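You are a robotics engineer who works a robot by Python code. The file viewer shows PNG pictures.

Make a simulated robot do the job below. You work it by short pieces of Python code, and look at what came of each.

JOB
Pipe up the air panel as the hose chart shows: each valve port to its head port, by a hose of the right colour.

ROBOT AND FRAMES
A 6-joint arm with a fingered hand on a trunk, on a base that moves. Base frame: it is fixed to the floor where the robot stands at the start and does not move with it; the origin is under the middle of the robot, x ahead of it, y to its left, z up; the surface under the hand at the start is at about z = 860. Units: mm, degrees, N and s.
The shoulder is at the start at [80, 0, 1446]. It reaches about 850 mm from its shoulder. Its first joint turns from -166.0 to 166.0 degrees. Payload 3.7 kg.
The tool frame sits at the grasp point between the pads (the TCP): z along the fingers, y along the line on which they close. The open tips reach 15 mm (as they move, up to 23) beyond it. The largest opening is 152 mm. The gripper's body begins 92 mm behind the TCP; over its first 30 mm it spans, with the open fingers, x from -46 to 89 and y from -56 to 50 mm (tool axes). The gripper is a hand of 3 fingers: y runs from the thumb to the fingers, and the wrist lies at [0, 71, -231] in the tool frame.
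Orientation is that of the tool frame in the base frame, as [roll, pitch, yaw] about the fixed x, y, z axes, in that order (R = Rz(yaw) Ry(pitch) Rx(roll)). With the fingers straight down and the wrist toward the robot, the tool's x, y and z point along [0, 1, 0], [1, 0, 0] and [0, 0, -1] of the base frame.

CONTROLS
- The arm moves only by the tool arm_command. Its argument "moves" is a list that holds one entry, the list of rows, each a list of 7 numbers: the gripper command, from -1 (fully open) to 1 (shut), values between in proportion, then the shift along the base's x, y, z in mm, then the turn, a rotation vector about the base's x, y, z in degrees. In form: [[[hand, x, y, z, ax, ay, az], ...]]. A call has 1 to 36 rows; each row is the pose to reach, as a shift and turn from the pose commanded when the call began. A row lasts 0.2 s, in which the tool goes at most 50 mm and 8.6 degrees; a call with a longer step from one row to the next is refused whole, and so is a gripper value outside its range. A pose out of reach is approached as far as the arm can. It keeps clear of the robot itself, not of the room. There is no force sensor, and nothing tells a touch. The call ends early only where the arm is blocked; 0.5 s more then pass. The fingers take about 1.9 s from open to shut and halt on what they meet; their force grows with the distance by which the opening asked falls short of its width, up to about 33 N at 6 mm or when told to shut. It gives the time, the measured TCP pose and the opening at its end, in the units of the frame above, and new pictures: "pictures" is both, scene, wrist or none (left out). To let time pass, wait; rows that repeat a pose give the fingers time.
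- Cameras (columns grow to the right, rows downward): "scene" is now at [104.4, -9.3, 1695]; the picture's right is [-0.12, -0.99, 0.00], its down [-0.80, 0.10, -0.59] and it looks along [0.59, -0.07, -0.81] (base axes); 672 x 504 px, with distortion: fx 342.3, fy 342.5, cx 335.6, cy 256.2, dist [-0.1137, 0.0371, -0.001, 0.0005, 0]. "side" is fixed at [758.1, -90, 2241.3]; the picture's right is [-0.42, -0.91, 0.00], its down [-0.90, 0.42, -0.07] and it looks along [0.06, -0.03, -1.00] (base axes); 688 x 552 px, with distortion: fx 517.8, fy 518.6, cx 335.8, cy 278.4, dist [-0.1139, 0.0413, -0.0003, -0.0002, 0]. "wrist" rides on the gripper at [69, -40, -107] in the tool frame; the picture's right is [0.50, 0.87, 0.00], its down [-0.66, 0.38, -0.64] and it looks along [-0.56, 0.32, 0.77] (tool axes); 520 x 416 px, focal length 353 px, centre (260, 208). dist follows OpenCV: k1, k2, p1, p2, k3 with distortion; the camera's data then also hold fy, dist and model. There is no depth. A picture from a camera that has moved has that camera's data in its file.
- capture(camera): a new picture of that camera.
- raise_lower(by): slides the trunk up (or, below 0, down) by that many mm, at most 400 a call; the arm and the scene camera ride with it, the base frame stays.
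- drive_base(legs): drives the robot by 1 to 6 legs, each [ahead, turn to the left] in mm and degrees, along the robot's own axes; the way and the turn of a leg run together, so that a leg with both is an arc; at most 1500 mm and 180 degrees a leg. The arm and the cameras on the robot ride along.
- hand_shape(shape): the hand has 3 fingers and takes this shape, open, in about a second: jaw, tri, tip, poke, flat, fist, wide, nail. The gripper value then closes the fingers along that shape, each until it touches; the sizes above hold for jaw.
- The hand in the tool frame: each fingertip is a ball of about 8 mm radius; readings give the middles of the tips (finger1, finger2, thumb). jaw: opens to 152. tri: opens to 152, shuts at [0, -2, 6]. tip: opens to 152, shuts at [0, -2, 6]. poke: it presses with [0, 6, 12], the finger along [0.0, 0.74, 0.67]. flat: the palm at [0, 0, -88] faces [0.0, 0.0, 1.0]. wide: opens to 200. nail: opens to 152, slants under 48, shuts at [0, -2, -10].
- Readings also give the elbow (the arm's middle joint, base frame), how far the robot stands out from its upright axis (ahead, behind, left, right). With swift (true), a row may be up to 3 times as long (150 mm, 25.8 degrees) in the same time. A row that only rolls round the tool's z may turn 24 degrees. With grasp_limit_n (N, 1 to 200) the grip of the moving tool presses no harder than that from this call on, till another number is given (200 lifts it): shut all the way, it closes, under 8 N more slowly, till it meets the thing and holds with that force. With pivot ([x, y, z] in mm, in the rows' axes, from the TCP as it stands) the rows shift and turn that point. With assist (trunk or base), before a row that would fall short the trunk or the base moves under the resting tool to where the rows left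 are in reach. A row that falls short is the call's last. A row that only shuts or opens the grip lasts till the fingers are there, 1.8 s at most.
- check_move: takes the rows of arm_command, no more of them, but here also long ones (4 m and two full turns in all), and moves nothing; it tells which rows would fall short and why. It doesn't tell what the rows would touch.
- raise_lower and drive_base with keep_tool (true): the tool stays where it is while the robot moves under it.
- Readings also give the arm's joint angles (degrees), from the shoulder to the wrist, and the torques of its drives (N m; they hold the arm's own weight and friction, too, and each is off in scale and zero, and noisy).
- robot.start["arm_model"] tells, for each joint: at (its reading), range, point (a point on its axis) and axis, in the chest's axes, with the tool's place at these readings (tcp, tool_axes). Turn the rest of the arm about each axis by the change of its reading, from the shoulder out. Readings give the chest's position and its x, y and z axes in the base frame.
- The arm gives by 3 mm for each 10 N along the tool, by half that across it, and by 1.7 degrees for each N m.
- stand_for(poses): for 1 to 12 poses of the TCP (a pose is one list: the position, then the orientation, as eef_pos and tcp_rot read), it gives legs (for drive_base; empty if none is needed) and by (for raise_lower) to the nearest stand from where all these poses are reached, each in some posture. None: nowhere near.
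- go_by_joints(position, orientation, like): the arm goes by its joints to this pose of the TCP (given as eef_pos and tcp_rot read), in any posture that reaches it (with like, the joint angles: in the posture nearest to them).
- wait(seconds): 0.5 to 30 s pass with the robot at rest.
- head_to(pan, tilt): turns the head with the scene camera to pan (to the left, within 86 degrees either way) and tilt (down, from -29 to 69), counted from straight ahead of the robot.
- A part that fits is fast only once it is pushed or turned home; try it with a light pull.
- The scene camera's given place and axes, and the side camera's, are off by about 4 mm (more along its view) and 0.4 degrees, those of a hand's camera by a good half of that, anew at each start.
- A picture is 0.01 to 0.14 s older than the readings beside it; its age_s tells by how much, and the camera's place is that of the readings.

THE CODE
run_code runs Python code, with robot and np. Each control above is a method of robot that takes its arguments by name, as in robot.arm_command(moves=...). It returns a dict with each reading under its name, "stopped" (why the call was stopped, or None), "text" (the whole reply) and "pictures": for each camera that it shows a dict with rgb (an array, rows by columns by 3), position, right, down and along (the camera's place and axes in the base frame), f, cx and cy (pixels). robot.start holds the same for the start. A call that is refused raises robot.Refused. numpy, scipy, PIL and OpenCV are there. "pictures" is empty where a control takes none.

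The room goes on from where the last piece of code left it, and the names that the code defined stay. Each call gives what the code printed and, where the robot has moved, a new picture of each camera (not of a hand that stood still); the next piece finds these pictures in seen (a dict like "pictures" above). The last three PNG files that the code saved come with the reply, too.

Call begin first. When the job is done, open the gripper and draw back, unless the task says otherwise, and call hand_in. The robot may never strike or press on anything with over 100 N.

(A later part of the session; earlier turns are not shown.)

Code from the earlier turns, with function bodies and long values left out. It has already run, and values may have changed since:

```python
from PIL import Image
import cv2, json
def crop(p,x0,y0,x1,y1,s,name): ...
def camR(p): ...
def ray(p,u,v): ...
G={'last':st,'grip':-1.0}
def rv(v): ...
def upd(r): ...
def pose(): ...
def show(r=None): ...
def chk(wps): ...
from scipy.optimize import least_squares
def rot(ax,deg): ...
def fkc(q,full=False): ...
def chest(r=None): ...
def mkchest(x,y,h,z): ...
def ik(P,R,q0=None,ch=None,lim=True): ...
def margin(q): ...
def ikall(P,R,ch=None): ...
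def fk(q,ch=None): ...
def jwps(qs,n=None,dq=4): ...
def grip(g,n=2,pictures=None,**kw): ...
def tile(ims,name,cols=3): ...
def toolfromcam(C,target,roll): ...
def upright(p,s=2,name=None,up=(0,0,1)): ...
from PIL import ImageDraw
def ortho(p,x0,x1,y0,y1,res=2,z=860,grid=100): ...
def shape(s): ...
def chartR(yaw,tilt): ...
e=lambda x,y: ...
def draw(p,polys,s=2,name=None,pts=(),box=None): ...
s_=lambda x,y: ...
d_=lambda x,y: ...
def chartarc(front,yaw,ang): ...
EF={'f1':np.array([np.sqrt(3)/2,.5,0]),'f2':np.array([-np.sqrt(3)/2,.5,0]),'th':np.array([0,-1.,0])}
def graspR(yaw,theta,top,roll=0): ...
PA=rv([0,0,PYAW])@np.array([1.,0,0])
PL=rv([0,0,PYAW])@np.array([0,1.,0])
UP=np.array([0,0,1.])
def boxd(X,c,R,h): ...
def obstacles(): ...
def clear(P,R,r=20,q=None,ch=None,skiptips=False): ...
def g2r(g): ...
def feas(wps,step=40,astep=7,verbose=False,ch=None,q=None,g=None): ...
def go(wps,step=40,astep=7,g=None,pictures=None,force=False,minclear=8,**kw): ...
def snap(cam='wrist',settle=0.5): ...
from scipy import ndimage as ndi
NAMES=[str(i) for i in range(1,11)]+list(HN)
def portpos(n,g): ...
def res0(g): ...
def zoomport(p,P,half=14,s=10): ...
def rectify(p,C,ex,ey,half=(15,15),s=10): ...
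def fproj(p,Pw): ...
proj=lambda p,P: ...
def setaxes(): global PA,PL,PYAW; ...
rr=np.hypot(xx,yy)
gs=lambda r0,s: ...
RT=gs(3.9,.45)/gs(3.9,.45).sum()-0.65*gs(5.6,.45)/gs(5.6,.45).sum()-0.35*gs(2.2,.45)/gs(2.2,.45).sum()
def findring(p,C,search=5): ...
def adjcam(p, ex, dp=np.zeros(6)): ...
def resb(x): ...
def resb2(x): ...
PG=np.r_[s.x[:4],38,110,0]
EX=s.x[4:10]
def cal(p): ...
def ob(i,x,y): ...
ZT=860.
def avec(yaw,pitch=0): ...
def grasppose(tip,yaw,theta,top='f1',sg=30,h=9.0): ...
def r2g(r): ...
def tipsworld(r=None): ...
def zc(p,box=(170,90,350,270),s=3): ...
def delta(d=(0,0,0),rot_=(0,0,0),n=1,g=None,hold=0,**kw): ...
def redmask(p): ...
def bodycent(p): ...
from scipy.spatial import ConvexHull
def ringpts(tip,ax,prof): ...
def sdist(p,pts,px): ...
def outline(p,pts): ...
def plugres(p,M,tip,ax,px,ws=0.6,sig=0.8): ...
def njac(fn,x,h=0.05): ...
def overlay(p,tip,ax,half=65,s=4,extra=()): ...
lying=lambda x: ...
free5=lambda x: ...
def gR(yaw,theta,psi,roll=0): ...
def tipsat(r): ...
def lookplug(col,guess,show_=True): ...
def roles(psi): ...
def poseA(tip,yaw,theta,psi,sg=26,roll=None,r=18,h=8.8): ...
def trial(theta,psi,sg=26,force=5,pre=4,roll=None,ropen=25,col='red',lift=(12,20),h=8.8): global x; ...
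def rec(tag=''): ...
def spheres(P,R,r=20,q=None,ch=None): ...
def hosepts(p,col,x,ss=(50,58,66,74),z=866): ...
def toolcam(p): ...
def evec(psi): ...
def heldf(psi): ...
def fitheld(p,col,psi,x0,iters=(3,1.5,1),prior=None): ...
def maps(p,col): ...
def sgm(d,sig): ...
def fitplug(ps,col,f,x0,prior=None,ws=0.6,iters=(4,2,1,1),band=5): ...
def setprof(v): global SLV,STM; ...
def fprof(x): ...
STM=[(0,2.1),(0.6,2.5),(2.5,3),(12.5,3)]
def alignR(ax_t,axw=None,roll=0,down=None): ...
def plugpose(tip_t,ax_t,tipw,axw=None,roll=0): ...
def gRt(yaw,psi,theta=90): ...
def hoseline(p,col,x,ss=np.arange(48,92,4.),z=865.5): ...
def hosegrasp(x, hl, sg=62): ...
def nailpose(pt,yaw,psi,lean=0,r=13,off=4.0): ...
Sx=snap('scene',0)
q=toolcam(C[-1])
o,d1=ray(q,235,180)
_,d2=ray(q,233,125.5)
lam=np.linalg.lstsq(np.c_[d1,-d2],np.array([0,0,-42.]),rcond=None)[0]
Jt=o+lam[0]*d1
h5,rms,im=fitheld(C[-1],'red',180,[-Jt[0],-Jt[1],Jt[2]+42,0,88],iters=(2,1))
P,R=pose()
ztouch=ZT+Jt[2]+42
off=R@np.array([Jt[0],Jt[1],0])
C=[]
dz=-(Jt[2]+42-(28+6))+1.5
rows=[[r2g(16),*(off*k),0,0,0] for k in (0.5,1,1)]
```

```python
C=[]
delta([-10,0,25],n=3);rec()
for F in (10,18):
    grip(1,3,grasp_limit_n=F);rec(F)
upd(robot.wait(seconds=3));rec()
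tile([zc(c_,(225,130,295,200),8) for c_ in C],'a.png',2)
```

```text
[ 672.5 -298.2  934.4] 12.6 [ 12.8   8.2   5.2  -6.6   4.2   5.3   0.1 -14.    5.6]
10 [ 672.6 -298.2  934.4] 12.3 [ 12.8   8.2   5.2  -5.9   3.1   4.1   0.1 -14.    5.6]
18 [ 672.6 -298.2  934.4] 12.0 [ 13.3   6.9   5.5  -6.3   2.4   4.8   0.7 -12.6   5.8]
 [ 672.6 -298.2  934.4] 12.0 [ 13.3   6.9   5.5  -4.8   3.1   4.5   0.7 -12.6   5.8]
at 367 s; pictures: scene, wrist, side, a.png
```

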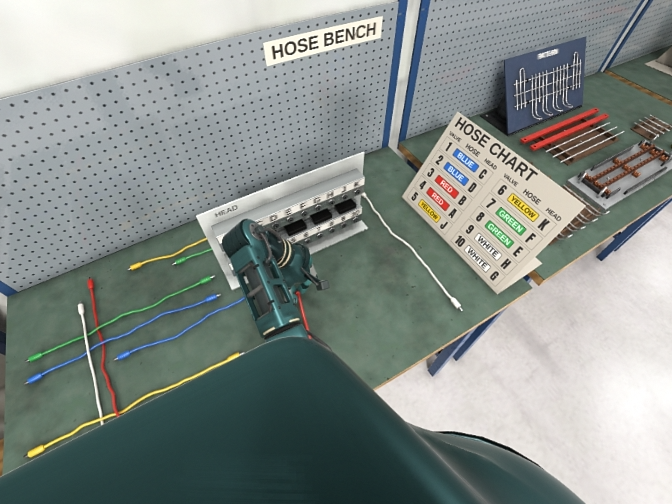

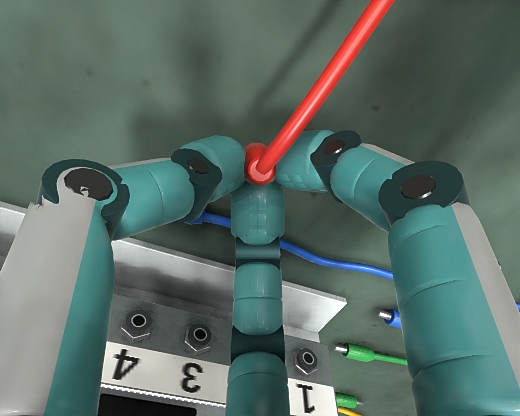

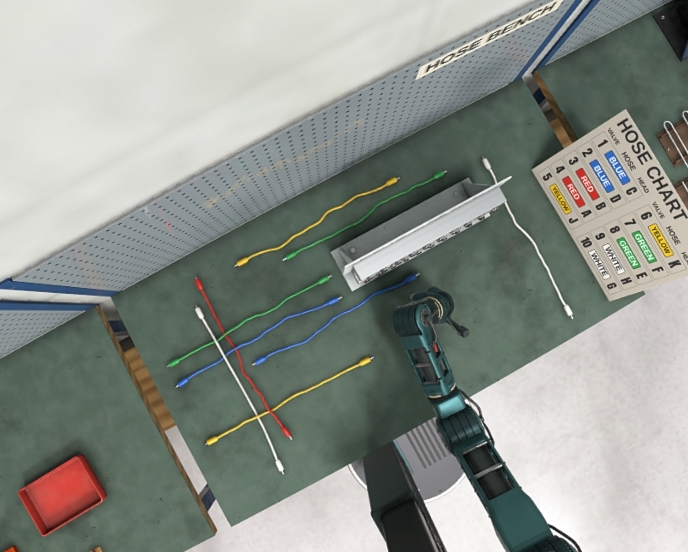

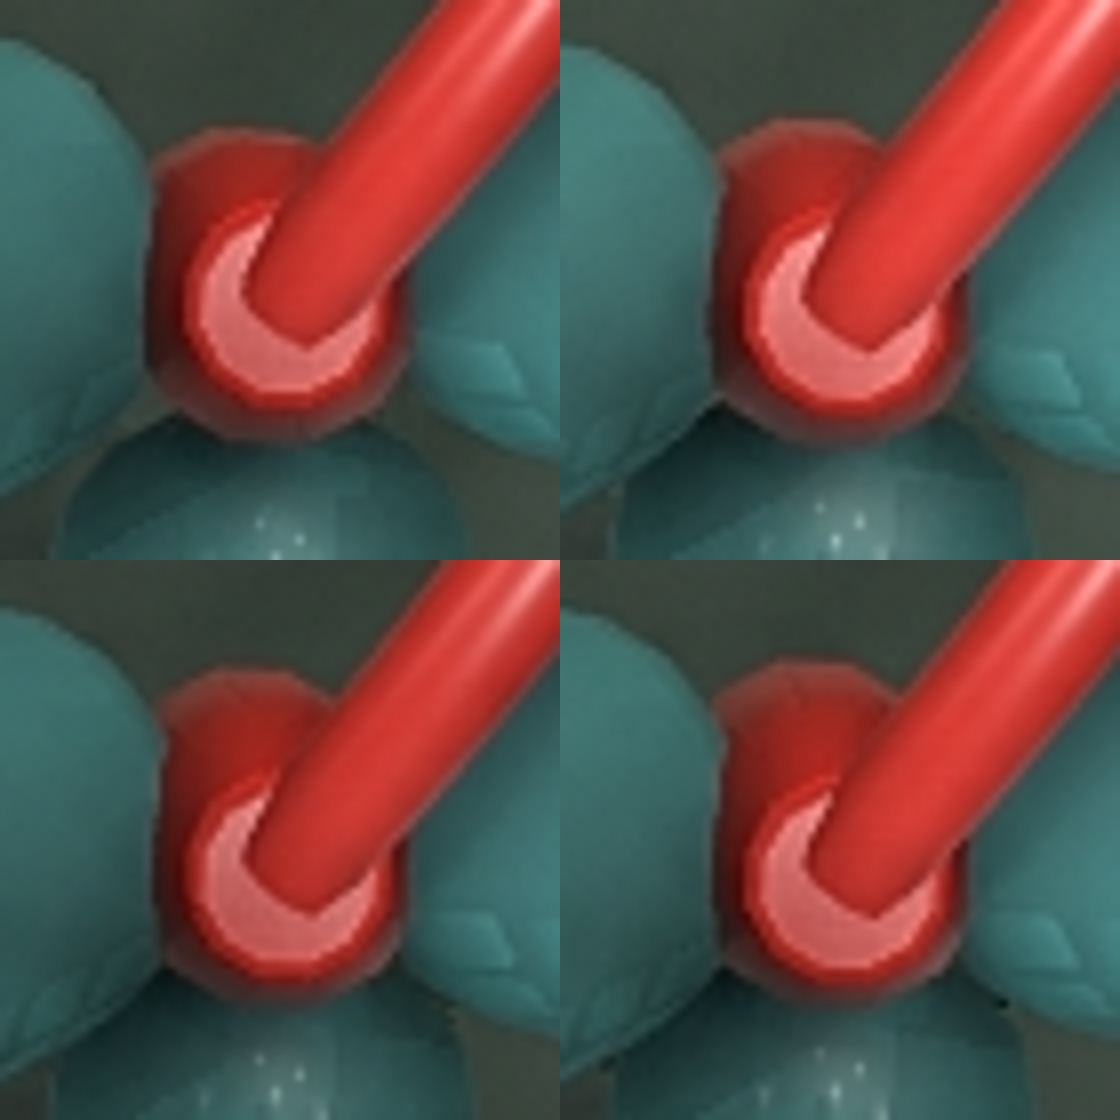

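```python
RS=6.88
def gripf(x):
    # x: place of the point 30 mm behind the tip (tool frame), and two tilts from a mean axis
    ax=rv([x[3],x[4],0])@np.array([0,0,1.]);return np.array(x[:3])+ax*30,ax
def edgepts(q,tip,ax,stem=True):
    e1=np.cross(ax,[0.6,0.8,0.03]);e1/=np.linalg.norm(e1);e2=np.cross(ax,e1)
    an=np.linspace(0,2*np.pi,72,endpoint=False);cc=np.outer(np.cos(an),e1)+np.outer(np.sin(an),e2)
    prof=[(12,5.9),(13,RS),(36.2,RS),(42,4.4)]
    par=np.array([(s,r,a_) for s,r in prof for a_ in an]);X=np.vstack([tip-ax*s+cc*r for s,r in prof]);uv=fproj(q,X)
    H=ConvexHull(uv);h=H.vertices;out=[]
    for i,j in zip(h,np.roll(h,-1)):
        d=uv[j]-uv[i];Ln=np.linalg.norm(d);n=np.array([d[1],-d[0]])/max(Ln,1e-9);k=max(1,int(round(Ln/1.6)))
        for t in (np.arange(k)+.5)/k:
            loc=lambda m:np.array([par[m,0],par[m,1]*np.cos(par[m,2]),par[m,1]*np.sin(par[m,2])])
            out.append((loc(i)*(1-t)+loc(j)*t,n,0,min(1,Ln/k/1.6)))
    if (tip-q['position'])@ax>0:
        u4=uv[-72:]
        for i in range(0,72,2):
            if (u4[i]@H.equations[:,:2].T+H.equations[:,2]).max()<-2.5:
                d=u4[(i+1)%72]-u4[i-1];n=np.array([d[1],-d[0]]);n/=np.linalg.norm(n)
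                if n@(u4[i]-u4.mean(0))<0:n=-n
                out.append((np.array([42,4.4*np.cos(an[i]),4.4*np.sin(an[i])]),n,1,1))
    if stem:
        pr=[(0,2.1),(0.6,2.5),(2.5,2.95),(12,2.95)];pa=np.array([(s,r*np.cos(a_),r*np.sin(a_)) for s,r in pr for a_ in an[::2]])
        us=fproj(q,tip-np.outer(pa[:,0],ax)+np.outer(pa[:,1],e1)+np.outer(pa[:,2],e2));hs=ConvexHull(us).vertices
        for i,j in zip(hs,np.roll(hs,-1)):
            d=us[j]-us[i];Ln=np.linalg.norm(d);n=np.array([d[1],-d[0]])/max(Ln,1e-9);k=max(1,int(round(Ln/1.6)))
            for t in (np.arange(k)+.5)/k:
                u=us[i]*(1-t)+us[j]*t
                if (u@H.equations[:,:2].T+H.equations[:,2]).max()>2: out.append((pa[i]*(1-t)+pa[j]*t,n,2,min(1,Ln/k/1.6)))
    return [np.array(z) for z in zip(*out)]
def place(tip,ax,loc):
    e1=np.cross(ax,[0.6,0.8,0.03]);e1/=np.linalg.norm(e1);e2=np.cross(ax,e1)
    return tip-np.outer(loc[:,0],ax)+np.outer(loc[:,1],e1)+np.outer(loc[:,2],e2)
def colmask(c_,col):
    R_,G_,B_=c_[...,0],c_[...,1],c_[...,2];S_=R_+G_+B_+15
    return {'red':(R_-G_)/S_/0.12,'yellow':((R_+G_)/2-B_)/S_/0.12,'blue':(B_-G_)/S_/0.08,'green':(G_-B_)/S_/0.10,'white':np.minimum((R_+3)/(G_+3)/0.88,S_/200)}[col]
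def edgefit(q,col,f,x0,prior=None,ranges=(5,3,2,2),stem=True):
    im=cv2.GaussianBlur(q['rgb'].astype(np.float32),(0,0),0.5);x=np.array(x0,float)
    for rg in ranges:
        tip,ax=f(x);loc,N,kind,w0=edgepts(q,tip,ax,stem);uv=fproj(q,place(tip,ax,loc))
        ts=np.arange(-rg-3,rg+3.01,.25);S_=uv[:,None,:]+ts[None,:,None]*N[:,None,:];Tn=N[:,::-1]*[1,-1]
        col_=np.mean([np.stack([ndi.map_coordinates(im[...,c_],[(S_+k*Tn[:,None,:])[...,1],(S_+k*Tn[:,None,:])[...,0]],order=1) for c_ in range(3)],-1) for k in(-.7,0,.7)],0)
        g=np.linalg.norm(col_[:,4:]-col_[:,:-4],axis=2);tg=ts[2:-2];cm=colmask(col_,col)
        tgt=np.zeros(len(uv));w=np.zeros(len(uv))
        for i in range(len(uv)):
            best=None
            for k in range(10,len(tg)-10):
                if g[i,k]>=g[i,k-1] and g[i,k]>g[i,k+1] and g[i,k]>7:
                    cin,cout=cm[i,k+2-8],cm[i,k+2+8]
                    if kind[i]==0 and not(cin>1 and cout<(1 if col=='white' else 0.9)): continue
                    if kind[i]==1 and not(cin>1 and cout>1): continue
                    sc=min(g[i,k],40)*np.exp(-tg[k]**2/(2*rg*rg*.5))
                    if best is None or sc>best[0]: best=(sc,k)
            if best:
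                k=best[1];dd=(g[i,k-1]-g[i,k+1])/(2*(g[i,k-1]-2*g[i,k]+g[i,k+1]));tgt[i]=tg[k]+dd*.25;w[i]=np.sqrt(w0[i])*(1 if kind[i]==0 else .6)
                co=col_[i,k+2+8]
                if kind[i]==0 and (co[0]+3)/(co[1]+3)<0.7 and 0.9<(co[2]+3)/(co[1]+3)<1.25 and tgt[i]<-0.4 and rg<=2: w[i]*=.15
        T=uv+tgt[:,None]*N
        def res(x):
            r=((fproj(q,place(*f(x),loc))-T)*N).sum(1)*w/0.4
            return r if prior is None else np.r_[r,prior(x)]
        s=least_squares(res,x,jac=lambda x:njac(res,x,0.02),loss='cauchy',f_scale=rg*.6);x=s.x
    cov=np.linalg.inv(s.jac.T@s.jac+1e-9*np.eye(len(x)));Jt=njac(lambda x:f(x)[0],x,0.02)
    return x,dict(T=T[w>0],w=w[w>0],kind=kind[w>0],rms=float(np.sqrt(np.mean((s.fun[:len(w)][w>0]*0.4)**2))),n=int((w>0).sum()),N=len(w),tipcov=Jt@cov@Jt.T)
def eover(q,tip,ax,info,half=35,s=8,extra=()):
    u,v=proj(q,tip-ax*24)[0];x0,y0=int(u)-half,int(v)-half
    I=Image.fromarray(q['rgb']).crop((x0,y0,x0+2*half,y0+2*half)).resize((2*half*s,2*half*s),Image.BICUBIC);d=ImageDraw.Draw(I)
    tr=lambda uv:[tuple(z) for z in (uv-[x0,y0]+.5)*s]
    for pr in ([(12,5.9),(13,RS),(36.2,RS),(42,4.4)],STM,[(42,4.4)]): d.line(tr(outline(q,ringpts(tip,ax,pr))),fill=(255,0,255))
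    if info:
        for (a_,b_),w in zip(tr(info['T']),info['w']): d.ellipse([a_-1.5,b_-1.5,a_+1.5,b_+1.5],fill=(0,255,255) if w>.2 else (255,255,0))
    for pts in extra: d.line(tr(proj(q,pts)),fill=(0,255,0))
    return np.array(I)
def tipdist(tips,tip,ax):
    v=tips-tip;s=-(v@ax);return np.linalg.norm(v+np.outer(s,ax),axis=1),s
ims=[]
for p in C:
    q=toolcam(p);o,d=ray(q,225+290/8-.5,130+305/8-.5);rear=o+d*122;ax0=rv([-3,-5,0])@d
    ax0=d+np.array([.866,-.5,0])*0.15;ax0/=np.linalg.norm(ax0);rvv=np.cross([0,0,1.],ax0);rvv=rvv/np.linalg.norm(rvv)*np.degrees(np.arccos(ax0[2]))
    g5,info=edgefit(q,'red',gripf,np.r_[rear+ax0*12,rvv[:2]],stem=False);tip_t,ax_t=gripf(g5)
    print(g5,tip_t,round(np.degrees(np.arccos(ax_t[2])),1),info['rms'],info['n'],info['N'],np.sqrt(np.linalg.eigvalsh(info['tipcov'])),*tipdist(p['tips'],tip_t,ax_t))
    ims.append(eover(q,tip_t,ax_t,info))
tile(ims,'a.png',2)
```

```text
[  2.47  -1.91  14.33 -10.93 -23.78] [-9.55  3.61 41.25] 26.2 0.4945528661488397 93 116 [0.13 0.23 1.07] [13.51 13.78 12.04] [40.47 33.34 39.11]
[  1.15  -1.17  16.56  -8.87 -22.26] [-10.17   3.34  43.98] 24.0 0.6136239242517827 90 118 [0.12 0.34 1.13] [13.18 12.56 12.35] [43.37 38.09 41.55]
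[  2.61  -1.83  14.45  -8.09 -21.9 ] [-8.54  2.29 42.  ] 23.3 0.6502337525684958 89 120 [0.11 0.33 1.13] [12.24 12.87 10.89] [40.99 34.97 38.71]
[ -0.72  -0.03  21.46  -6.64 -20.6 ] [-11.25   3.36  49.35] 21.6 0.39561925268779125 77 116 [0.11 0.18 1.14] [11.8  10.9  11.57] [48.97 43.98 46.48]
at 367 s; pictures: a.png
```

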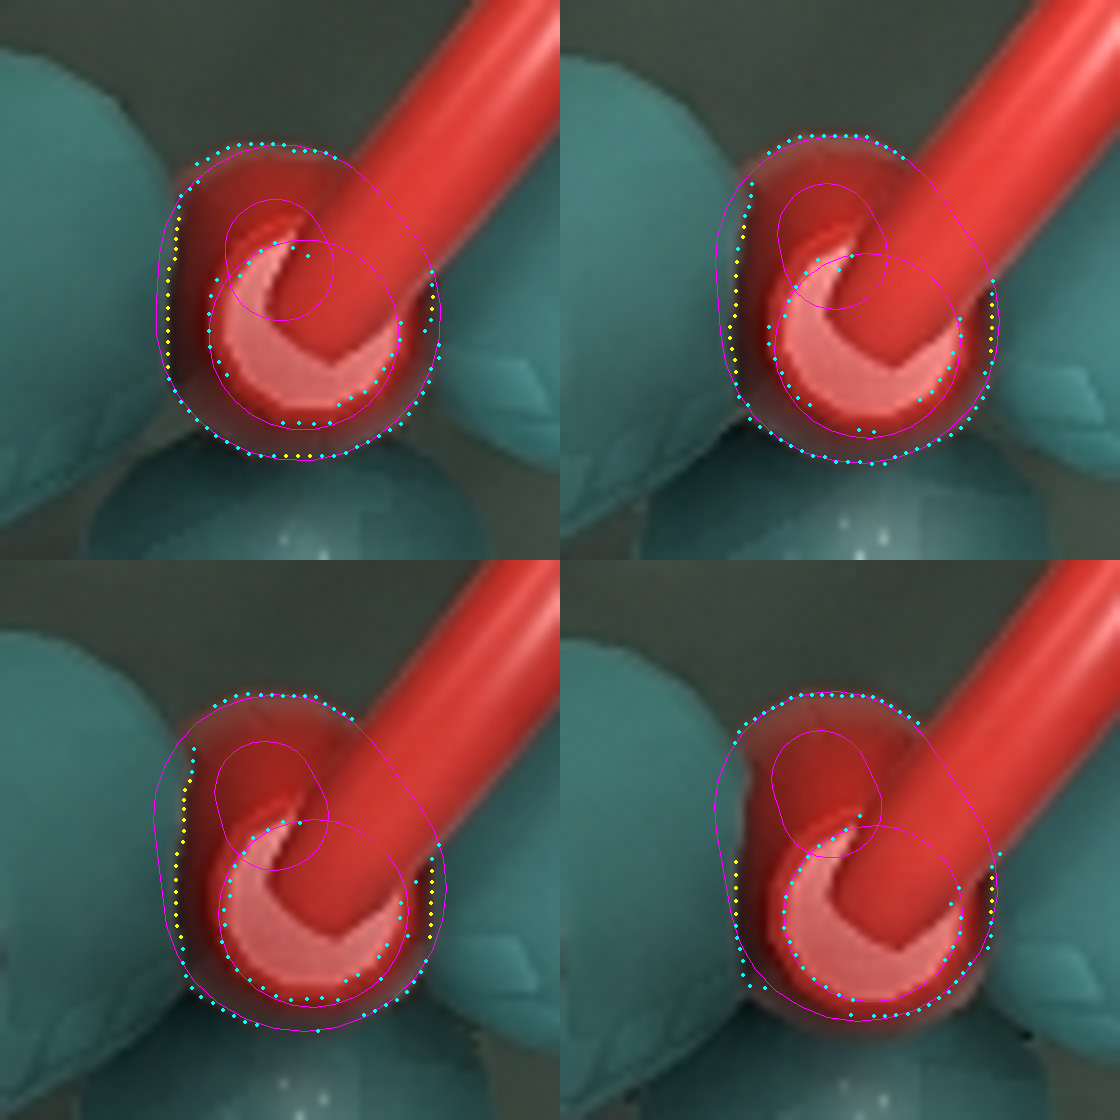

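```python
PROF=[(12,5.9),(13,RS),(36.2,RS),(41.4,4.55),(42,3.75)]
def fingercaps(tips):
    out=[]
    for t,k in zip(tips,('f1','f2','th')):
        d=EF[k]*0.66+np.array([0,0,-0.75]);out.append((t+d*3.5,t+d*45))
    return out
def occluded(q,X,tips,rad=10.0):
    o=q['position'];bad=np.zeros(len(X),bool);lam=np.linspace(0.7,1.0,16)
    S_=o+(X-o)[:,None,:]*lam[None,:,None]
    for a_,b_ in fingercaps(tips):
        t=np.clip(((S_-a_)@(b_-a_))/((b_-a_)@(b_-a_)),0,1);bad|=(np.linalg.norm(S_-a_-t[...,None]*(b_-a_),axis=2)<rad).any(1)
    return bad
def edgepts(q,tip,ax,stem=True):
    e1=np.cross(ax,[0.6,0.8,0.03]);e1/=np.linalg.norm(e1);e2=np.cross(ax,e1)
    an=np.linspace(0,2*np.pi,72,endpoint=False);out=[]
    def hull(prof,kind,H0=None):
        pa=np.array([(s,r*np.cos(a_),r*np.sin(a_)) for s,r in prof for a_ in an]);us=fproj(q,place(tip,ax,pa));H=ConvexHull(us);hs=H.vertices
        for i,j in zip(hs,np.roll(hs,-1)):
            d=us[j]-us[i];Ln=np.linalg.norm(d);n=np.array([d[1],-d[0]])/max(Ln,1e-9);k=max(1,int(round(Ln/1.6)))
            for t in (np.arange(k)+.5)/k:
                u=us[i]*(1-t)+us[j]*t;sd=0 if H0 is None else (u@H0.equations[:,:2].T+H0.equations[:,2]).max()
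                if kind==0 or (kind==2 and sd>2) or (kind==1 and sd<-2.5): out.append((pa[i]*(1-t)+pa[j]*t,n,kind,min(1,Ln/k/1.6)))
        return H
    H=hull(PROF,0)
    if (tip-q['position'])@ax>0: hull([PROF[-1]],1,H)
    if stem: hull([(0,2.1),(0.6,2.5),(2.5,2.95),(12,2.95)],2,H)
    out=[np.array(z) for z in zip(*out)]
    if 'tips' in q and q.get('held',True):
        ok=~occluded(q,place(tip,ax,out[0]),q['tips']);out=[z[ok] for z in out]
    return out
def eover(q,tip,ax,info,half=35,s=8,extra=()):
    u,v=proj(q,tip-ax*24)[0];x0,y0=int(u)-half,int(v)-half
    I=Image.fromarray(q['rgb']).crop((x0,y0,x0+2*half,y0+2*half)).resize((2*half*s,2*half*s),Image.BICUBIC);d=ImageDraw.Draw(I)
    tr=lambda uv:[tuple(z) for z in (uv-[x0,y0]+.5)*s]
    for pr in (PROF,STM,[PROF[-1]]): d.line(tr(outline(q,ringpts(tip,ax,pr))),fill=(255,0,255))
    if info:
        for (a_,b_),w in zip(tr(info['T']),info['w']): d.ellipse([a_-1.5,b_-1.5,a_+1.5,b_+1.5],fill=(0,255,255) if w>.2 else (255,255,0))
    for pts in extra: d.line(tr(proj(q,pts)),fill=(0,255,0))
    return np.array(I)
def g5from(rear,ax0):
    ax0=ax0/np.linalg.norm(ax0);rvv=np.cross([0,0,1.],ax0);rvv=rvv/max(1e-9,np.linalg.norm(rvv))*np.degrees(np.arccos(ax0[2]))
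    return np.r_[rear+ax0*12,rvv[:2]]
ims=[]
for p in C:
    q=toolcam(p);o,d=ray(q,225+290/8-.5,130+308/8-.5)
    g5,info=edgefit(q,'red',gripf,g5from(o+d*122,d+np.array([.866,-.5,0])*0.15),stem=False,ranges=(4,3,2,1.5,1.5));tip_t,ax_t=gripf(g5)
    print(g5,tip_t,proj(q,tip_t),round(np.degrees(np.arccos(ax_t[2])),1),round(info['rms'],2),info['n'],info['N'],np.sqrt(np.linalg.eigvalsh(info['tipcov'])),*tipdist(p['tips'],tip_t,ax_t))
    ims.append(eover(q,tip_t,ax_t,info))
tile(ims,'a.png',2)
```

```text
[  6.5   -4.4    7.47 -10.   -26.73] [-6.92  0.62 33.82] [[252.8  159.77]] 28.5 0.2 96 121 [0.09 0.23 0.99] [14.01 14.87 11.68] [32.7  24.6  30.38]
[  6.22  -4.13   8.06  -9.67 -25.03] [-6.41  0.74 34.83] [[253.59 157.92]] 26.8 0.15 93 122 [0.09 0.18 0.98] [13.88 14.4  11.8 ] [33.31 27.25 31.22]
[  6.43  -4.18   7.91  -8.94 -23.78] [-5.61  0.35 35.01] [[253.71 156.05]] 25.4 0.16 83 116 [0.09 0.17 1.12] [12.85 14.29 10.37] [33.26 26.71 30.88]
[  6.42  -4.15   8.02  -8.54 -22.47] [-5.    0.19 35.42] [[254.06 154.45]] 24.0 0.16 85 118 [0.09 0.16 1.13] [12.84 13.65 10.38] [33.32 27.89 31.07]
at 367 s; pictures: a.png
```

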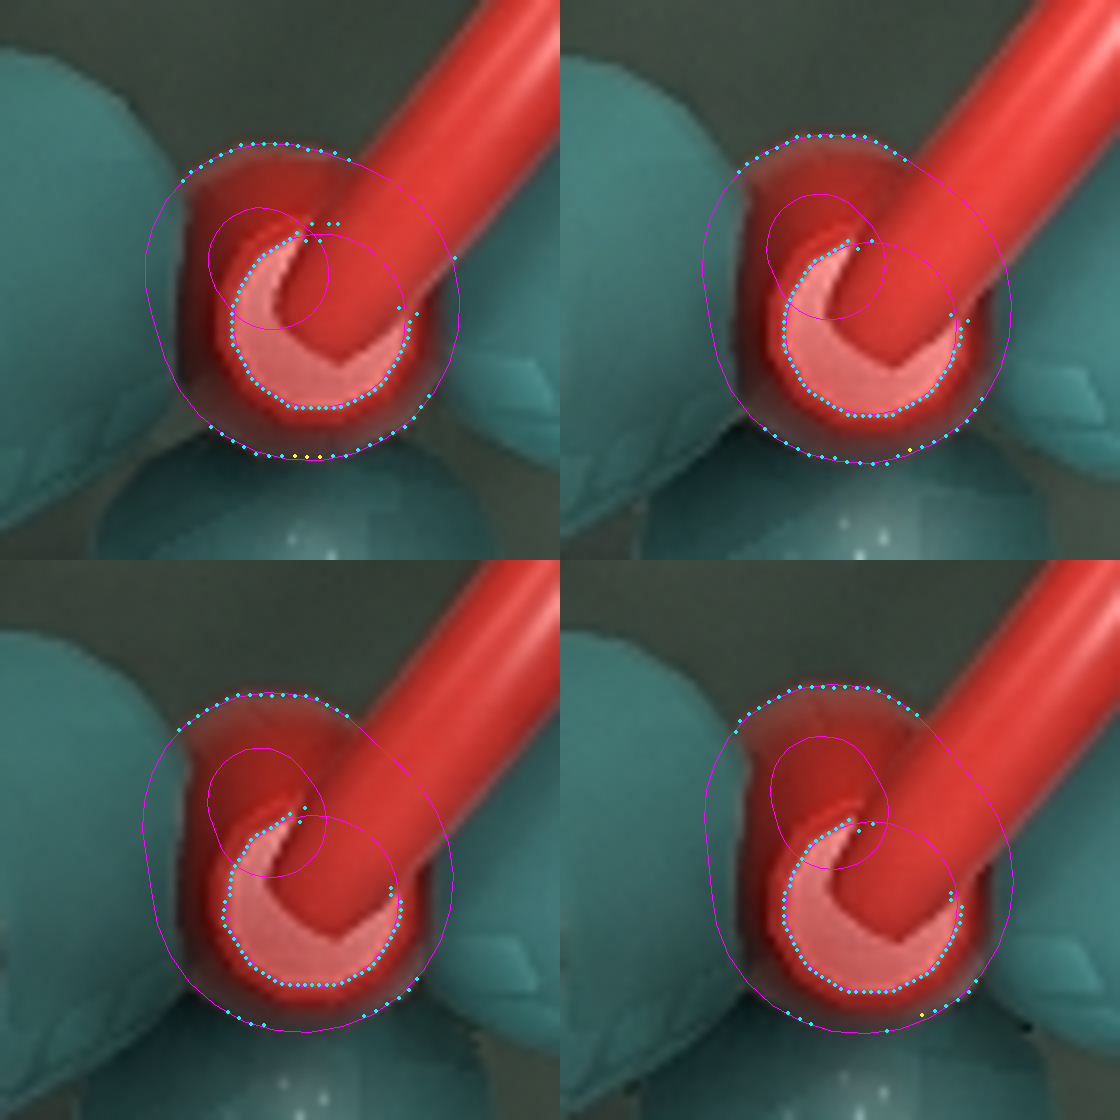

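```python
def insR(ax_t,roll=0,axw=None,ref=-30):
    # hand turned so that the plug points along axw and the tool direction `ref` (the camera's side) points down, then rolled
    axw=PA if axw is None else axw
    e_=evec(ref);zt=e_-ax_t*(e_@ax_t);zt/=np.linalg.norm(zt)
    d=-UP-axw*(-UP@axw);d/=np.linalg.norm(d);d=rv(axw*roll)@d
    return np.array([axw,d,np.cross(axw,d)]).T@np.array([ax_t,zt,np.cross(ax_t,zt)])
def inspose(g5,port,depth,roll=0):
    tip_t,ax_t=gripf(g5);R=insR(ax_t,roll);return portpos(port,PG)+PA*depth-R@tip_t,R
for roll in (-60,-45,-30,0,30,45,60):
    P,R=inspose(g5,'4',12,roll);q_,e_=ik(P,R);print(roll,P,q_.round(),round(e_,1),clear(P,R,13,q_),'cam',(P+R@[76,-44,-116]-portpos('4',PG)).round(),'wrist',(P+R@[0,71,-231]-portpos('4',PG)).round())
```

```text
-60 [ 774.86 -302.56  926.91] [ -93.   17.    0.   52. -111.  -62.   -5.] 0.0 (15.7, 'valveblk', 'f2tip') cam [-162.  -35.   -4.] wrist [-231.  127.   30.]
-45 [ 774.97 -304.22  929.  ] [-91.  13.   0.  65. -92. -54. -15.] 0.0 (15.7, 'valveblk', 'f2tip') cam [-162.  -33.  -11.] wrist [-231.  114.   65.]
-30 [ 775.1  -306.36  930.58] [-88.  12.   0.  75. -71. -50. -25.] 0.0 (15.7, 'valveblk', 'f2tip') cam [-162.  -30.  -16.] wrist [-229.   93.   96.]
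0 [ 775.43 -311.48  931.86] [-78.  12.   0.  83. -29. -51. -44.] 0.0 (15.7, 'valveblk', 'f2tip') cam [-163.  -19.  -24.] wrist [-225.   31.  137.]
30 [ 775.75 -316.56  930.4 ] [-68.  16.   0.  78.   8. -57. -56.] 0.0 (14.9, 'table', 'cam') cam [-163.   -6.  -25.] wrist [-221.  -44.  141.]
45 [ 775.88 -318.64  928.74] [-63.  19.   0.  71.  24. -60. -60.] 0.0 (15.7, 'valveblk', 'f2tip') cam [-164.    0.  -23.] wrist [-218.  -79.  129.]
60 [ 775.98 -320.22  926.59] [-59.  23.   0.  60.  39. -62. -64.] 0.0 (15.7, 'valveblk', 'f2tip') cam [-164.    6.  -19.] wrist [-216. -110.  107.]
at 367 s; pictures: none, as the robot has not moved
```

```python
def pnp(p,thr=0.6,search=5):
    c0=cal(p);obs=[]
    for n in NAMES:
        f=findring(c0,portpos(n,PG),search)
        if f and f[1]>thr: obs.append((n,f[0]))
    if not obs: return c0,[],np.zeros(6),9
    X=np.array([portpos(n,PG) for n,_ in obs]);U=np.array([u for _,u in obs])
    res=lambda d:np.r_[((proj(adjcam(p,EX,d),X)-U)/0.12).ravel(),d[:3]/2.5,d[3:]/0.3]
    s=least_squares(res,np.zeros(6),jac=lambda x:njac(res,x,0.01),loss='soft_l1')
    return adjcam(p,EX,s.x),[n for n,_ in obs],s.x,float(np.sqrt(np.mean(s.fun[:2*len(obs)]**2))*.12)
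def t2w(cw,X,vec=False):
    q=toolcam({});Rr=camR(cw)@camR(q).T
    return Rr@X if vec else cw['position']+Rr@(X-q['position'])
def measure(port,col,g5,ranges=(3,2,1.5,1.5),stem=False,prior=None,verbose=True):
    p=snap();q=toolcam(p);g5n,info=edgefit(q,col,gripf,g5,stem=stem,ranges=ranges,prior=prior);tip_t,ax_t=gripf(g5n)
    cw,names,d,rms=pnp(p);tip=t2w(cw,tip_t);ax=t2w(cw,ax_t,True);e_=tip-portpos(port,PG)
    m=dict(p=p,cw=cw,g5=g5n,tip=tip,ax=ax,e=np.array([e_@PA,e_@PL,e_[2]]),ang=np.degrees([np.arcsin(ax@PL),np.arcsin(ax[2])]),info=info,names=names)
    an=np.linspace(0,2*np.pi,30);ring=portpos(port,PG)+3.9*(np.outer(np.cos(an),PL)+np.outer(np.sin(an),UP))
    m['im']=eover(cw,tip,ax,info,half=45,s=5,extra=[ring])
    if verbose: print('depth,left,up',m['e'],'ang',m['ang'],'tip_t',tip_t,'fit',round(info['rms'],2),info['n'],'rings',''.join(n+',' for n in names),round(rms,2),'tq',G['last']['joint torques'][:4])
    return m
P,R=inspose(g5,'4',-25,-25)
Pm,Rm_=inspose(g5,'4',-70,-25)
w=[(Pm+[0,0,30],Rm_),(P,R)];print(feas(w));go(w,step=15,astep=5)
m=measure('4','red',g5);g5=m['g5']
tile([m['p']['rgb'],m['im']],'a.png',2)
```

```text
{'margin': 12.6, 'err': 0.0, 'maxjump': 10.9, 'q': array([-86.23,   5.07,   0.  ,  85.63, -62.3 , -49.93, -31.37]), 'clear': (21.8, 'table', 'cam')}
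depth,left,up [-22.44  12.52   1.53] ang [16.24  0.3 ] tip_t [-5.55 12.13 36.02] fit 0.28 58 rings  9 tq [-1.36, 7.29, 0.83, 4.22]
at 371 s; pictures: scene, wrist, side, a.png
```

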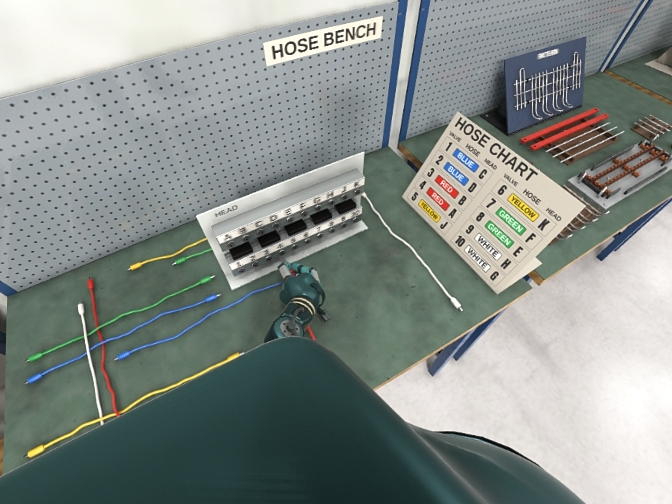

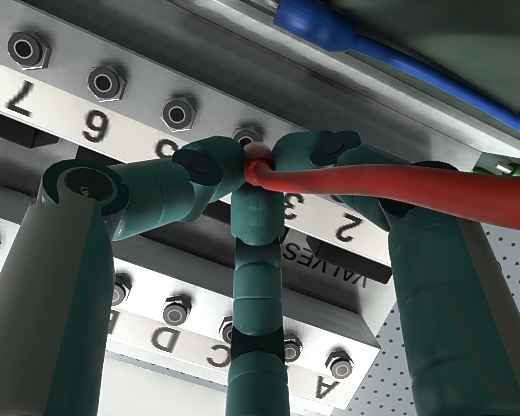

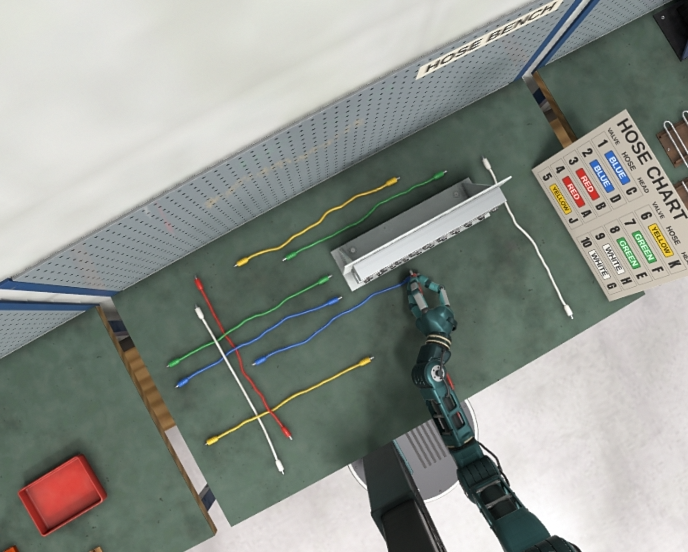

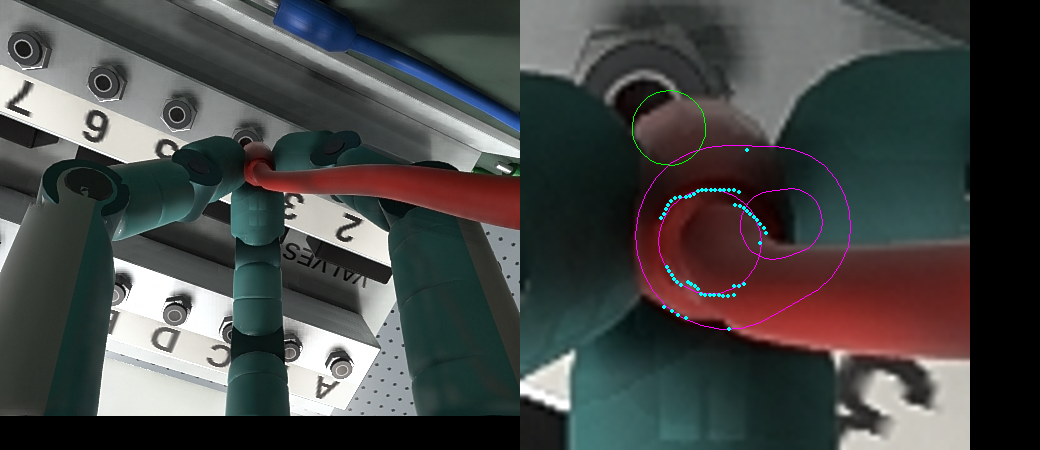

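```python
def ringmap(p,C,search):
    h=search+6.8;u,v=proj(p,C)[0]
    if not(10<u<p['rgb'].shape[1]-10 and 10<v<p['rgb'].shape[0]-10) or (C-p['position'])@camR(p)[:,2]<30: return None
    g=rectify(p,C,-PL,UP,(h,h),5).astype(np.float32).min(2)
    return cv2.matchTemplate(g,RT.astype(np.float32),cv2.TM_CCOEFF_NORMED)
G['off']=np.zeros(3)
def pnp(p,thr=0.55,search=12):
    d0=np.r_[G['off'],0,0,0];c0=adjcam(p,EX,d0)
    ms=[m_ for m_ in (ringmap(c0,portpos(n,PG),search) for n in NAMES) if m_ is not None]
    if not ms: return c0,[],d0,9
    acc=sum(ndi.maximum_filter(np.clip(m_-0.4,0,1),7) for m_ in ms);acc=ndi.uniform_filter(acc,5);j,i=np.unravel_index(acc.argmax(),acc.shape);h=search+6.8
    d0[:3]-=-PL*(-h+(i+33)/5)+UP*(h-(j+33)/5)
    for it,sr in enumerate((4,2.5)):
        c0=adjcam(p,EX,d0);obs=[]
        for n in NAMES:
            f=findring(c0,portpos(n,PG),sr)
            if f and f[1]>thr: obs.append((n,f[0]))
        if not obs: return adjcam(p,EX,np.r_[G['off'],0,0,0]),[],np.r_[G['off'],0,0,0],9
        X=np.array([portpos(n,PG) for n,_ in obs]);U=np.array([u for _,u in obs])
        res=lambda d:np.r_[((proj(adjcam(p,EX,d),X)-U)/0.12).ravel(),(d[:3]-G['off'])/3,d[3:]/0.35]
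        s=least_squares(res,d0,jac=lambda x:njac(res,x,0.01),loss='soft_l1');d0=s.x
    return adjcam(p,EX,d0),[n for n,_ in obs],d0,float(np.sqrt(np.mean(s.fun[:2*len(obs)]**2))*.12)
cw,names,d,rms=pnp(m['p']);print(names,d,rms)
def edgefit(q,col,f,x0,prior=None,ranges=(5,3,2,2),stem=True):
    im=cv2.GaussianBlur(q['rgb'].astype(np.float32),(0,0),0.5);x=np.array(x0,float)
    for rg in ranges:
        tip,ax=f(x);loc,N,kind,w0=edgepts(q,tip,ax,stem);uv=fproj(q,place(tip,ax,loc))
        ts=np.arange(-rg-3,rg+3.01,.25);S_=uv[:,None,:]+ts[None,:,None]*N[:,None,:];Tn=N[:,::-1]*[1,-1]
        col_=np.mean([np.stack([ndi.map_coordinates(im[...,c_],[(S_+k*Tn[:,None,:])[...,1],(S_+k*Tn[:,None,:])[...,0]],order=1) for c_ in range(3)],-1) for k in(-.7,0,.7)],0)
        g=np.linalg.norm(col_[:,4:]-col_[:,:-4],axis=2);tg=ts[2:-2];cm=colmask(col_,col)
        tgt=np.zeros(len(uv));w=np.zeros(len(uv))
        for i in range(len(uv)):
            best=None
            for k in range(10,len(tg)-10):
                if g[i,k]>=g[i,k-1] and g[i,k]>g[i,k+1] and g[i,k]>5:
                    cin,cout=cm[i,k+2-8],cm[i,k+2+8]
                    if kind[i]==0 and not(cin>cout+(0.1 if col=='white' else 0.25) and cout<(1 if col=='white' else 0.9)): continue
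                    if kind[i]==1 and not(cin>0.8 and cout>0.8): continue
                    sc=min(g[i,k],30)*np.exp(-tg[k]**2/(2*rg*rg*.5))
                    if best is None or sc>best[0]: best=(sc,k)
            if best:
                k=best[1];dd=(g[i,k-1]-g[i,k+1])/(2*(g[i,k-1]-2*g[i,k]+g[i,k+1]));tgt[i]=tg[k]+dd*.25
                w[i]=np.sqrt(w0[i])*(.6*min(1,g[i,k]/25) if kind[i]==1 else 1)
        T=uv+tgt[:,None]*N
        def res(x):
            r=((fproj(q,place(*f(x),loc))-T)*N).sum(1)*w/0.4
            return r if prior is None else np.r_[r,prior(x)]
        s=least_squares(res,x,jac=lambda x:njac(res,x,0.02),loss='cauchy',f_scale=rg*.6);x=s.x
    cov=np.linalg.inv(s.jac.T@s.jac+1e-9*np.eye(len(x)));Jt=njac(lambda x:f(x)[0],x,0.02)
    return x,dict(T=T[w>0],w=w[w>0],kind=kind[w>0],rms=float(np.sqrt(np.mean((s.fun[:len(w)][w>0]*0.4)**2))),n=int((w>0).sum()),N=len(w),tipcov=Jt@cov@Jt.T)
def near(g0,sz=0.3,sxy=1.0,sa=4):
    g0=np.array(g0);return lambda x:(x-g0)/[sxy,sxy,sz,sa,sa]
g5=np.array([6.42,-4.15,8.02,-8.54,-22.47])
q=toolcam(m['p']);g5n,info=edgefit(q,'red',gripf,g5,prior=near(g5),stem=False,ranges=(3,2,1.5,1.5));print(g5n,gripf(g5n)[0],m['p']['tips'].ravel())
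tile([eover(q,*gripf(g5),None),eover(q,*gripf(g5n),info)],'a.png',2)
```

```text
['7'] [ 0.87  2.5   0.59 -0.01 -0.01  0.05] 0.0008991134669818847
[  6.29  -4.59   8.09  -9.89 -20.5 ] [-4.16  0.45 35.75] [ 13.3   6.9   5.5  -4.5   3.1   4.7   0.7 -12.6   5.8]
at 371 s; pictures: a.png
```

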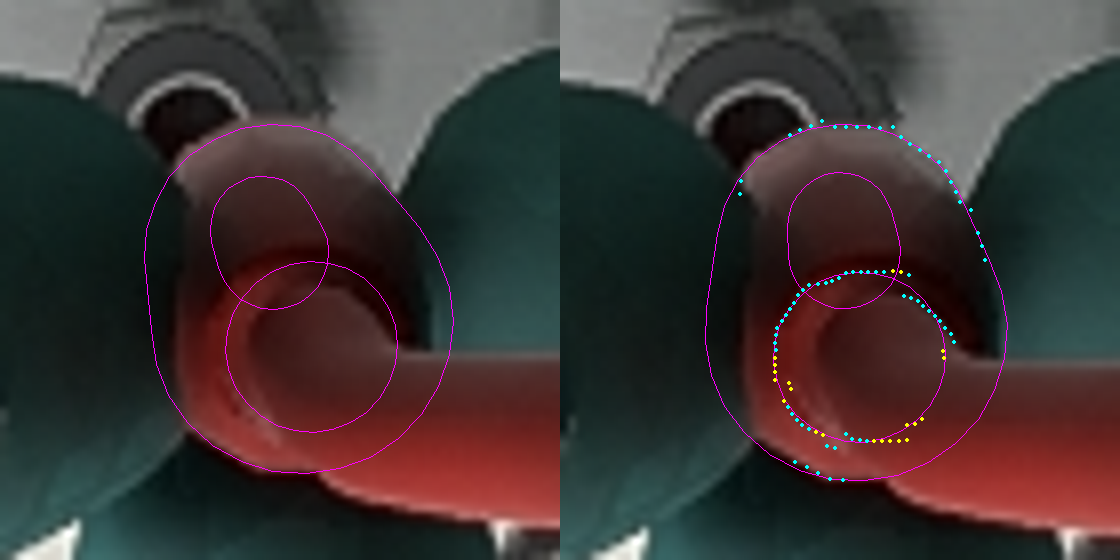

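```python
RM=((rr<6.3)&(rr>1.5)).astype(np.float32);RT2=(gs(3.85,.45)*RM).astype(np.float32);RT2=(RT2-RT2.sum()/RM.sum())*RM;RT2/=np.linalg.norm(RT2)
def ncc(g):
    a_=cv2.matchTemplate(g,RT2,cv2.TM_CCORR);s1=cv2.matchTemplate(g,RM,cv2.TM_CCORR);s2=cv2.matchTemplate(g*g,RM,cv2.TM_CCORR)
    return a_/np.sqrt(np.maximum(s2-s1*s1/RM.sum(),0)+RM.sum()*9)
def ringmap(p,C,search):
    h=search+6.8;u,v=proj(p,C)[0]
    if not(8<u<p['rgb'].shape[1]-8 and 8<v<p['rgb'].shape[0]-8) or (C-p['position'])@camR(p)[:,2]<30: return None
    return ncc(rectify(p,C,-PL,UP,(h,h),5).astype(np.float32).min(2))
def findring(p,C,search=5):
    cc=ringmap(p,C,search);h=search+6.8
    if cc is None: return None
    j,i=np.unravel_index(cc.argmax(),cc.shape)
    if i in(0,cc.shape[1]-1) or j in(0,cc.shape[0]-1): return None
    di=(cc[j,i-1]-cc[j,i+1])/(2*(cc[j,i-1]-2*cc[j,i]+cc[j,i+1]));dj=(cc[j-1,i]-cc[j+1,i])/(2*(cc[j-1,i]-2*cc[j,i]+cc[j+1,i]))
    x=-h+(i+di+33)/5;y=h-(j+dj+33)/5
    return proj(p,C-PL*x+UP*y)[0],float(cc[j,i]),(x,y)
for n in NAMES:
    f=findring(cal(m['p']),portpos(n,PG),8)
    if f: print(n,round(f[1],2),np.array(f[2]))
cw,names,d,rms=pnp(m['p']);print(names,d,rms)
```

```text
1 0.14 [-4.75  1.75]
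3 0.3 [-7.29 -3.97]
4 0.38 [ 3.19 -0.66]
5 0.81 [ 3.08 -0.55]
6 0.8 [ 3.1  -0.53]
7 0.79 [ 3.13 -0.49]
A 0.86 [ 3.08 -0.71]
B 0.49 [ 2.96 -0.71]
D 0.84 [ 3.04 -0.52]
E 0.24 [-2.63  3.95]
['5', '6', '7', 'A', 'D'] [-0.27  2.99  0.66  0.03  0.08  0.08] 0.018204085342322325
at 371 s; pictures: none, as the robot has not moved
```

```python
def measure(port,col,g5,ranges=(3,2,1.5,1.5),stem=False,verbose=True,fixed=False):
    p=snap();q=toolcam(p);g5n,info=edgefit(q,col,gripf,g5,stem=stem,ranges=ranges,prior=near(g5))
    tip_f,_=gripf(g5n);tip_t,ax_t=gripf(g5 if fixed else g5n)
    cw,names,d,rms=pnp(p);tip=t2w(cw,tip_t);ax=t2w(cw,ax_t,True);e_=tip-portpos(port,PG)
    if len(names)>=2: G['off']=G['off']*0.5+0.5*d[:3]
    m=dict(p=p,cw=cw,g5=g5n,tip=tip,ax=ax,e=np.array([e_@PA,e_@PL,e_[2]]),ang=np.degrees([np.arcsin(ax@PL),np.arcsin(ax[2])]),info=info,names=names,tip_t=tip_t)
    an=np.linspace(0,2*np.pi,30);ring=portpos(port,PG)+3.9*(np.outer(np.cos(an),PL)+np.outer(np.sin(an),UP))
    m['im']=eover(cw,t2w(cw,tip_f),t2w(cw,gripf(g5n)[1],True),info,half=40,s=5,extra=[ring])
    if verbose: print('d,l,u',m['e'],'ang',m['ang'].round(1),'tip_t',tip_f,'fit',round(info['rms'],2),info['n'],'rings',len(names),'tq',G['last']['joint torques'][:4])
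    return m
def correct(m,depth,angle=True,n=2):
    d=PA*(depth-m['e'][0])-PL*m['e'][1]-UP*m['e'][2];ro=np.degrees(np.cross(m['ax'],PA)) if angle else np.zeros(3)
    pv=pose()[1]@m['tip_t']
    return delta(d,ro,n=max(n,int(np.linalg.norm(d)/8)+1,int(np.linalg.norm(ro)/4)+1),pivot=[float(v) for v in pv])
m=measure('4','red',g5n);g5=m['g5'];correct(m,-8);ims=[m['im']]
for k in range(3):
    m=measure('4','red',g5);g5=m['g5'];ims.append(m['im'])
    if k<2: correct(m,-4,angle=False)
tile(ims,'a.png',4)
```

```text
d,l,u [-25.09   4.3    0.1 ] ang [ 1.6 -2.1] tip_t [-4.18  0.49 35.8 ] fit 0.28 95 rings 5 tq [-1.13, 8.02, 1.17, 4.08]
d,l,u [-7.93 -0.27 -0.1 ] ang [-0.3 -0.9] tip_t [-3.76  0.29 36.04] fit 0.26 97 rings 5 tq [-0.85, 7.98, 1.05, 4.15]
d,l,u [-3.8  -0.15 -0.68] ang [-0.3 -1.5] tip_t [-3.47  0.2  36.21] fit 0.22 99 rings 5 tq [-0.53, 8.51, 0.7, 3.49]
d,l,u [-3.7  -0.07  0.19] ang [-0.2 -1.4] tip_t [-3.6   0.31 36.28] fit 0.25 97 rings 5 tq [-0.58, 8.71, 1.3, 3.9]
at 376 s; pictures: scene, wrist, side, a.png
```

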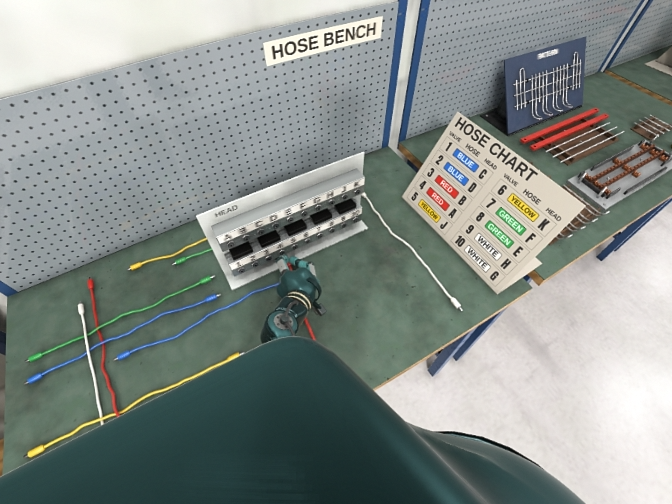

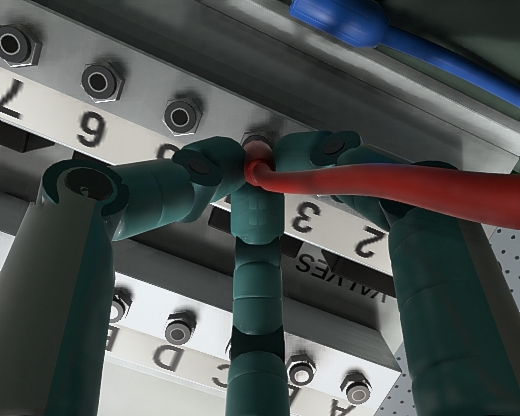

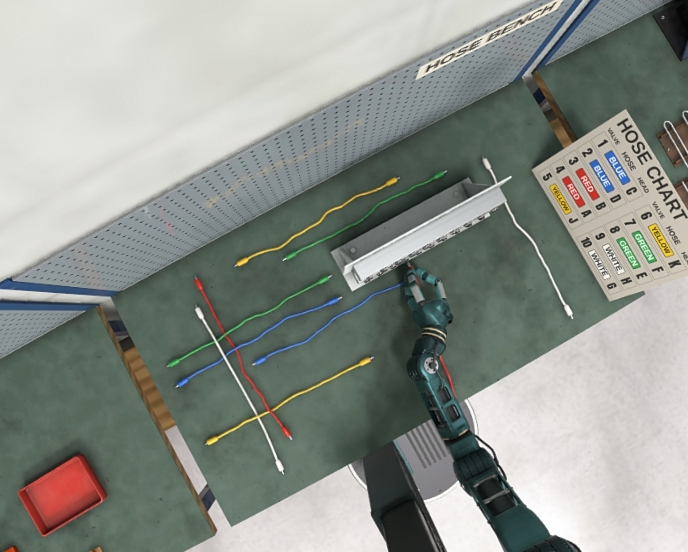

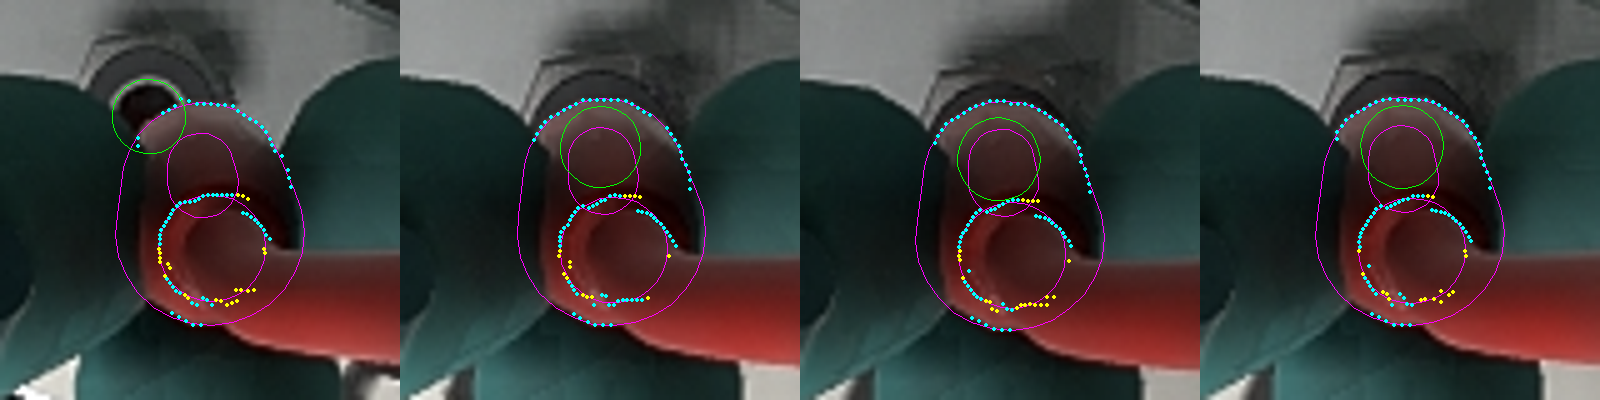

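```python
ims=[];gA=g5.copy();LOG=[]
for k in range(9):
    delta(PA*2.0);m=measure('4','red',gA,fixed=True);ims.append(m['im']);LOG.append(m)
    gf,inf=edgefit(toolcam(m['p']),'red',gripf,m['g5'],stem=False,ranges=(2,1.5),prior=near(m['g5'],5,5,10));print('     free',gf,m['p']['tips'].ravel())
    if m['e'][0]<-3.7+2*(k+1)-3.5: break
tile(ims,'a.png',4)
Sx=snap('scene',0);crop(Sx,240,225,340,305,8,'b.png')
```

```text
d,l,u [-2.03  0.33  0.09] ang [-0.3 -1.3] tip_t [-3.32  0.13 36.51] fit 0.23 96 rings 3 tq [-0.93, 7.68, 1.03, 4.0]
     free [  5.52  -4.17   9.75  -9.03 -18.3 ] [ 13.1   7.1   5.6  -4.9   3.3   4.7   0.7 -12.6   5.8]
d,l,u [ 0.24  0.26 -0.1 ] ang [-0.3 -1.3] tip_t [-3.74  0.42 36.34] fit 0.26 98 rings 3 tq [-1.0, 8.27, 1.24, 3.97]
     free [  5.59  -4.14   9.5   -9.49 -19.09] [ 13.1   7.1   5.6  -4.9   3.    4.1   0.7 -12.6   5.8]
d,l,u [ 1.68  0.65 -0.21] ang [-0.2 -1.3] tip_t [-3.58  0.3  36.35] fit 0.25 100 rings 4 tq [-0.52, 8.09, 1.02, 4.0]
     free [  5.72  -4.14   9.37  -9.18 -18.94] [ 13.1   7.1   5.6  -4.9   3.    4.1   0.7 -12.6   5.8]
d,l,u [3.67 0.49 0.47] ang [-0.2 -1.4] tip_t [-3.13  0.21 36.68] fit 0.25 97 rings 3 tq [-1.36, 9.27, 1.56, 4.27]
     free [  5.11  -3.83  10.38  -8.81 -17.54] [ 13.1   7.1   5.6  -4.9   3.    4.1   0.1 -12.4   4.1]
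d,l,u [4.74 0.51 0.64] ang [-0.2 -1.4] tip_t [-2.99  0.16 36.68] fit 0.24 97 rings 3 tq [-1.2, 10.92, 0.8, 4.41]
     free [  5.35  -3.94  10.02  -8.72 -17.45] [ 13.1   7.1   5.6  -4.9   3.    4.1   0.1 -12.4   4.1]
d,l,u [5.96 0.14 0.69] ang [-0.3 -1.5] tip_t [-2.91  0.48 36.67] fit 0.34 97 rings 2 tq [-0.63, 11.14, 1.01, 4.66]
     free [  5.04  -3.69  10.56  -9.12 -17.14] [ 13.1   7.1   5.6  -4.9   3.    4.1   0.1 -12.4   4.1]
d,l,u [7.96 0.15 0.49] ang [-0.3 -1.4] tip_t [-2.97  0.42 36.61] fit 0.29 97 rings 2 tq [-1.75, 10.78, 1.05, 4.22]
     free [  5.3   -3.89   9.88  -9.17 -17.28] [ 13.1   7.1   5.6  -4.9   3.    4.1   0.1 -12.4   4.1]
d,l,u [ 8.53 -0.02  0.31] ang [-0.3 -1.5] tip_t [-3.16  0.65 36.55] fit 0.3 99 rings 3 tq [-0.97, 12.26, 1.22, 4.56]
     free [  5.33  -3.88   9.91  -9.6  -17.7 ] [ 13.1   7.1   5.6  -4.9   3.    4.1   0.1 -12.4   4.1]
at 386 s; pictures: scene, wrist, side, a.png, b.png
```

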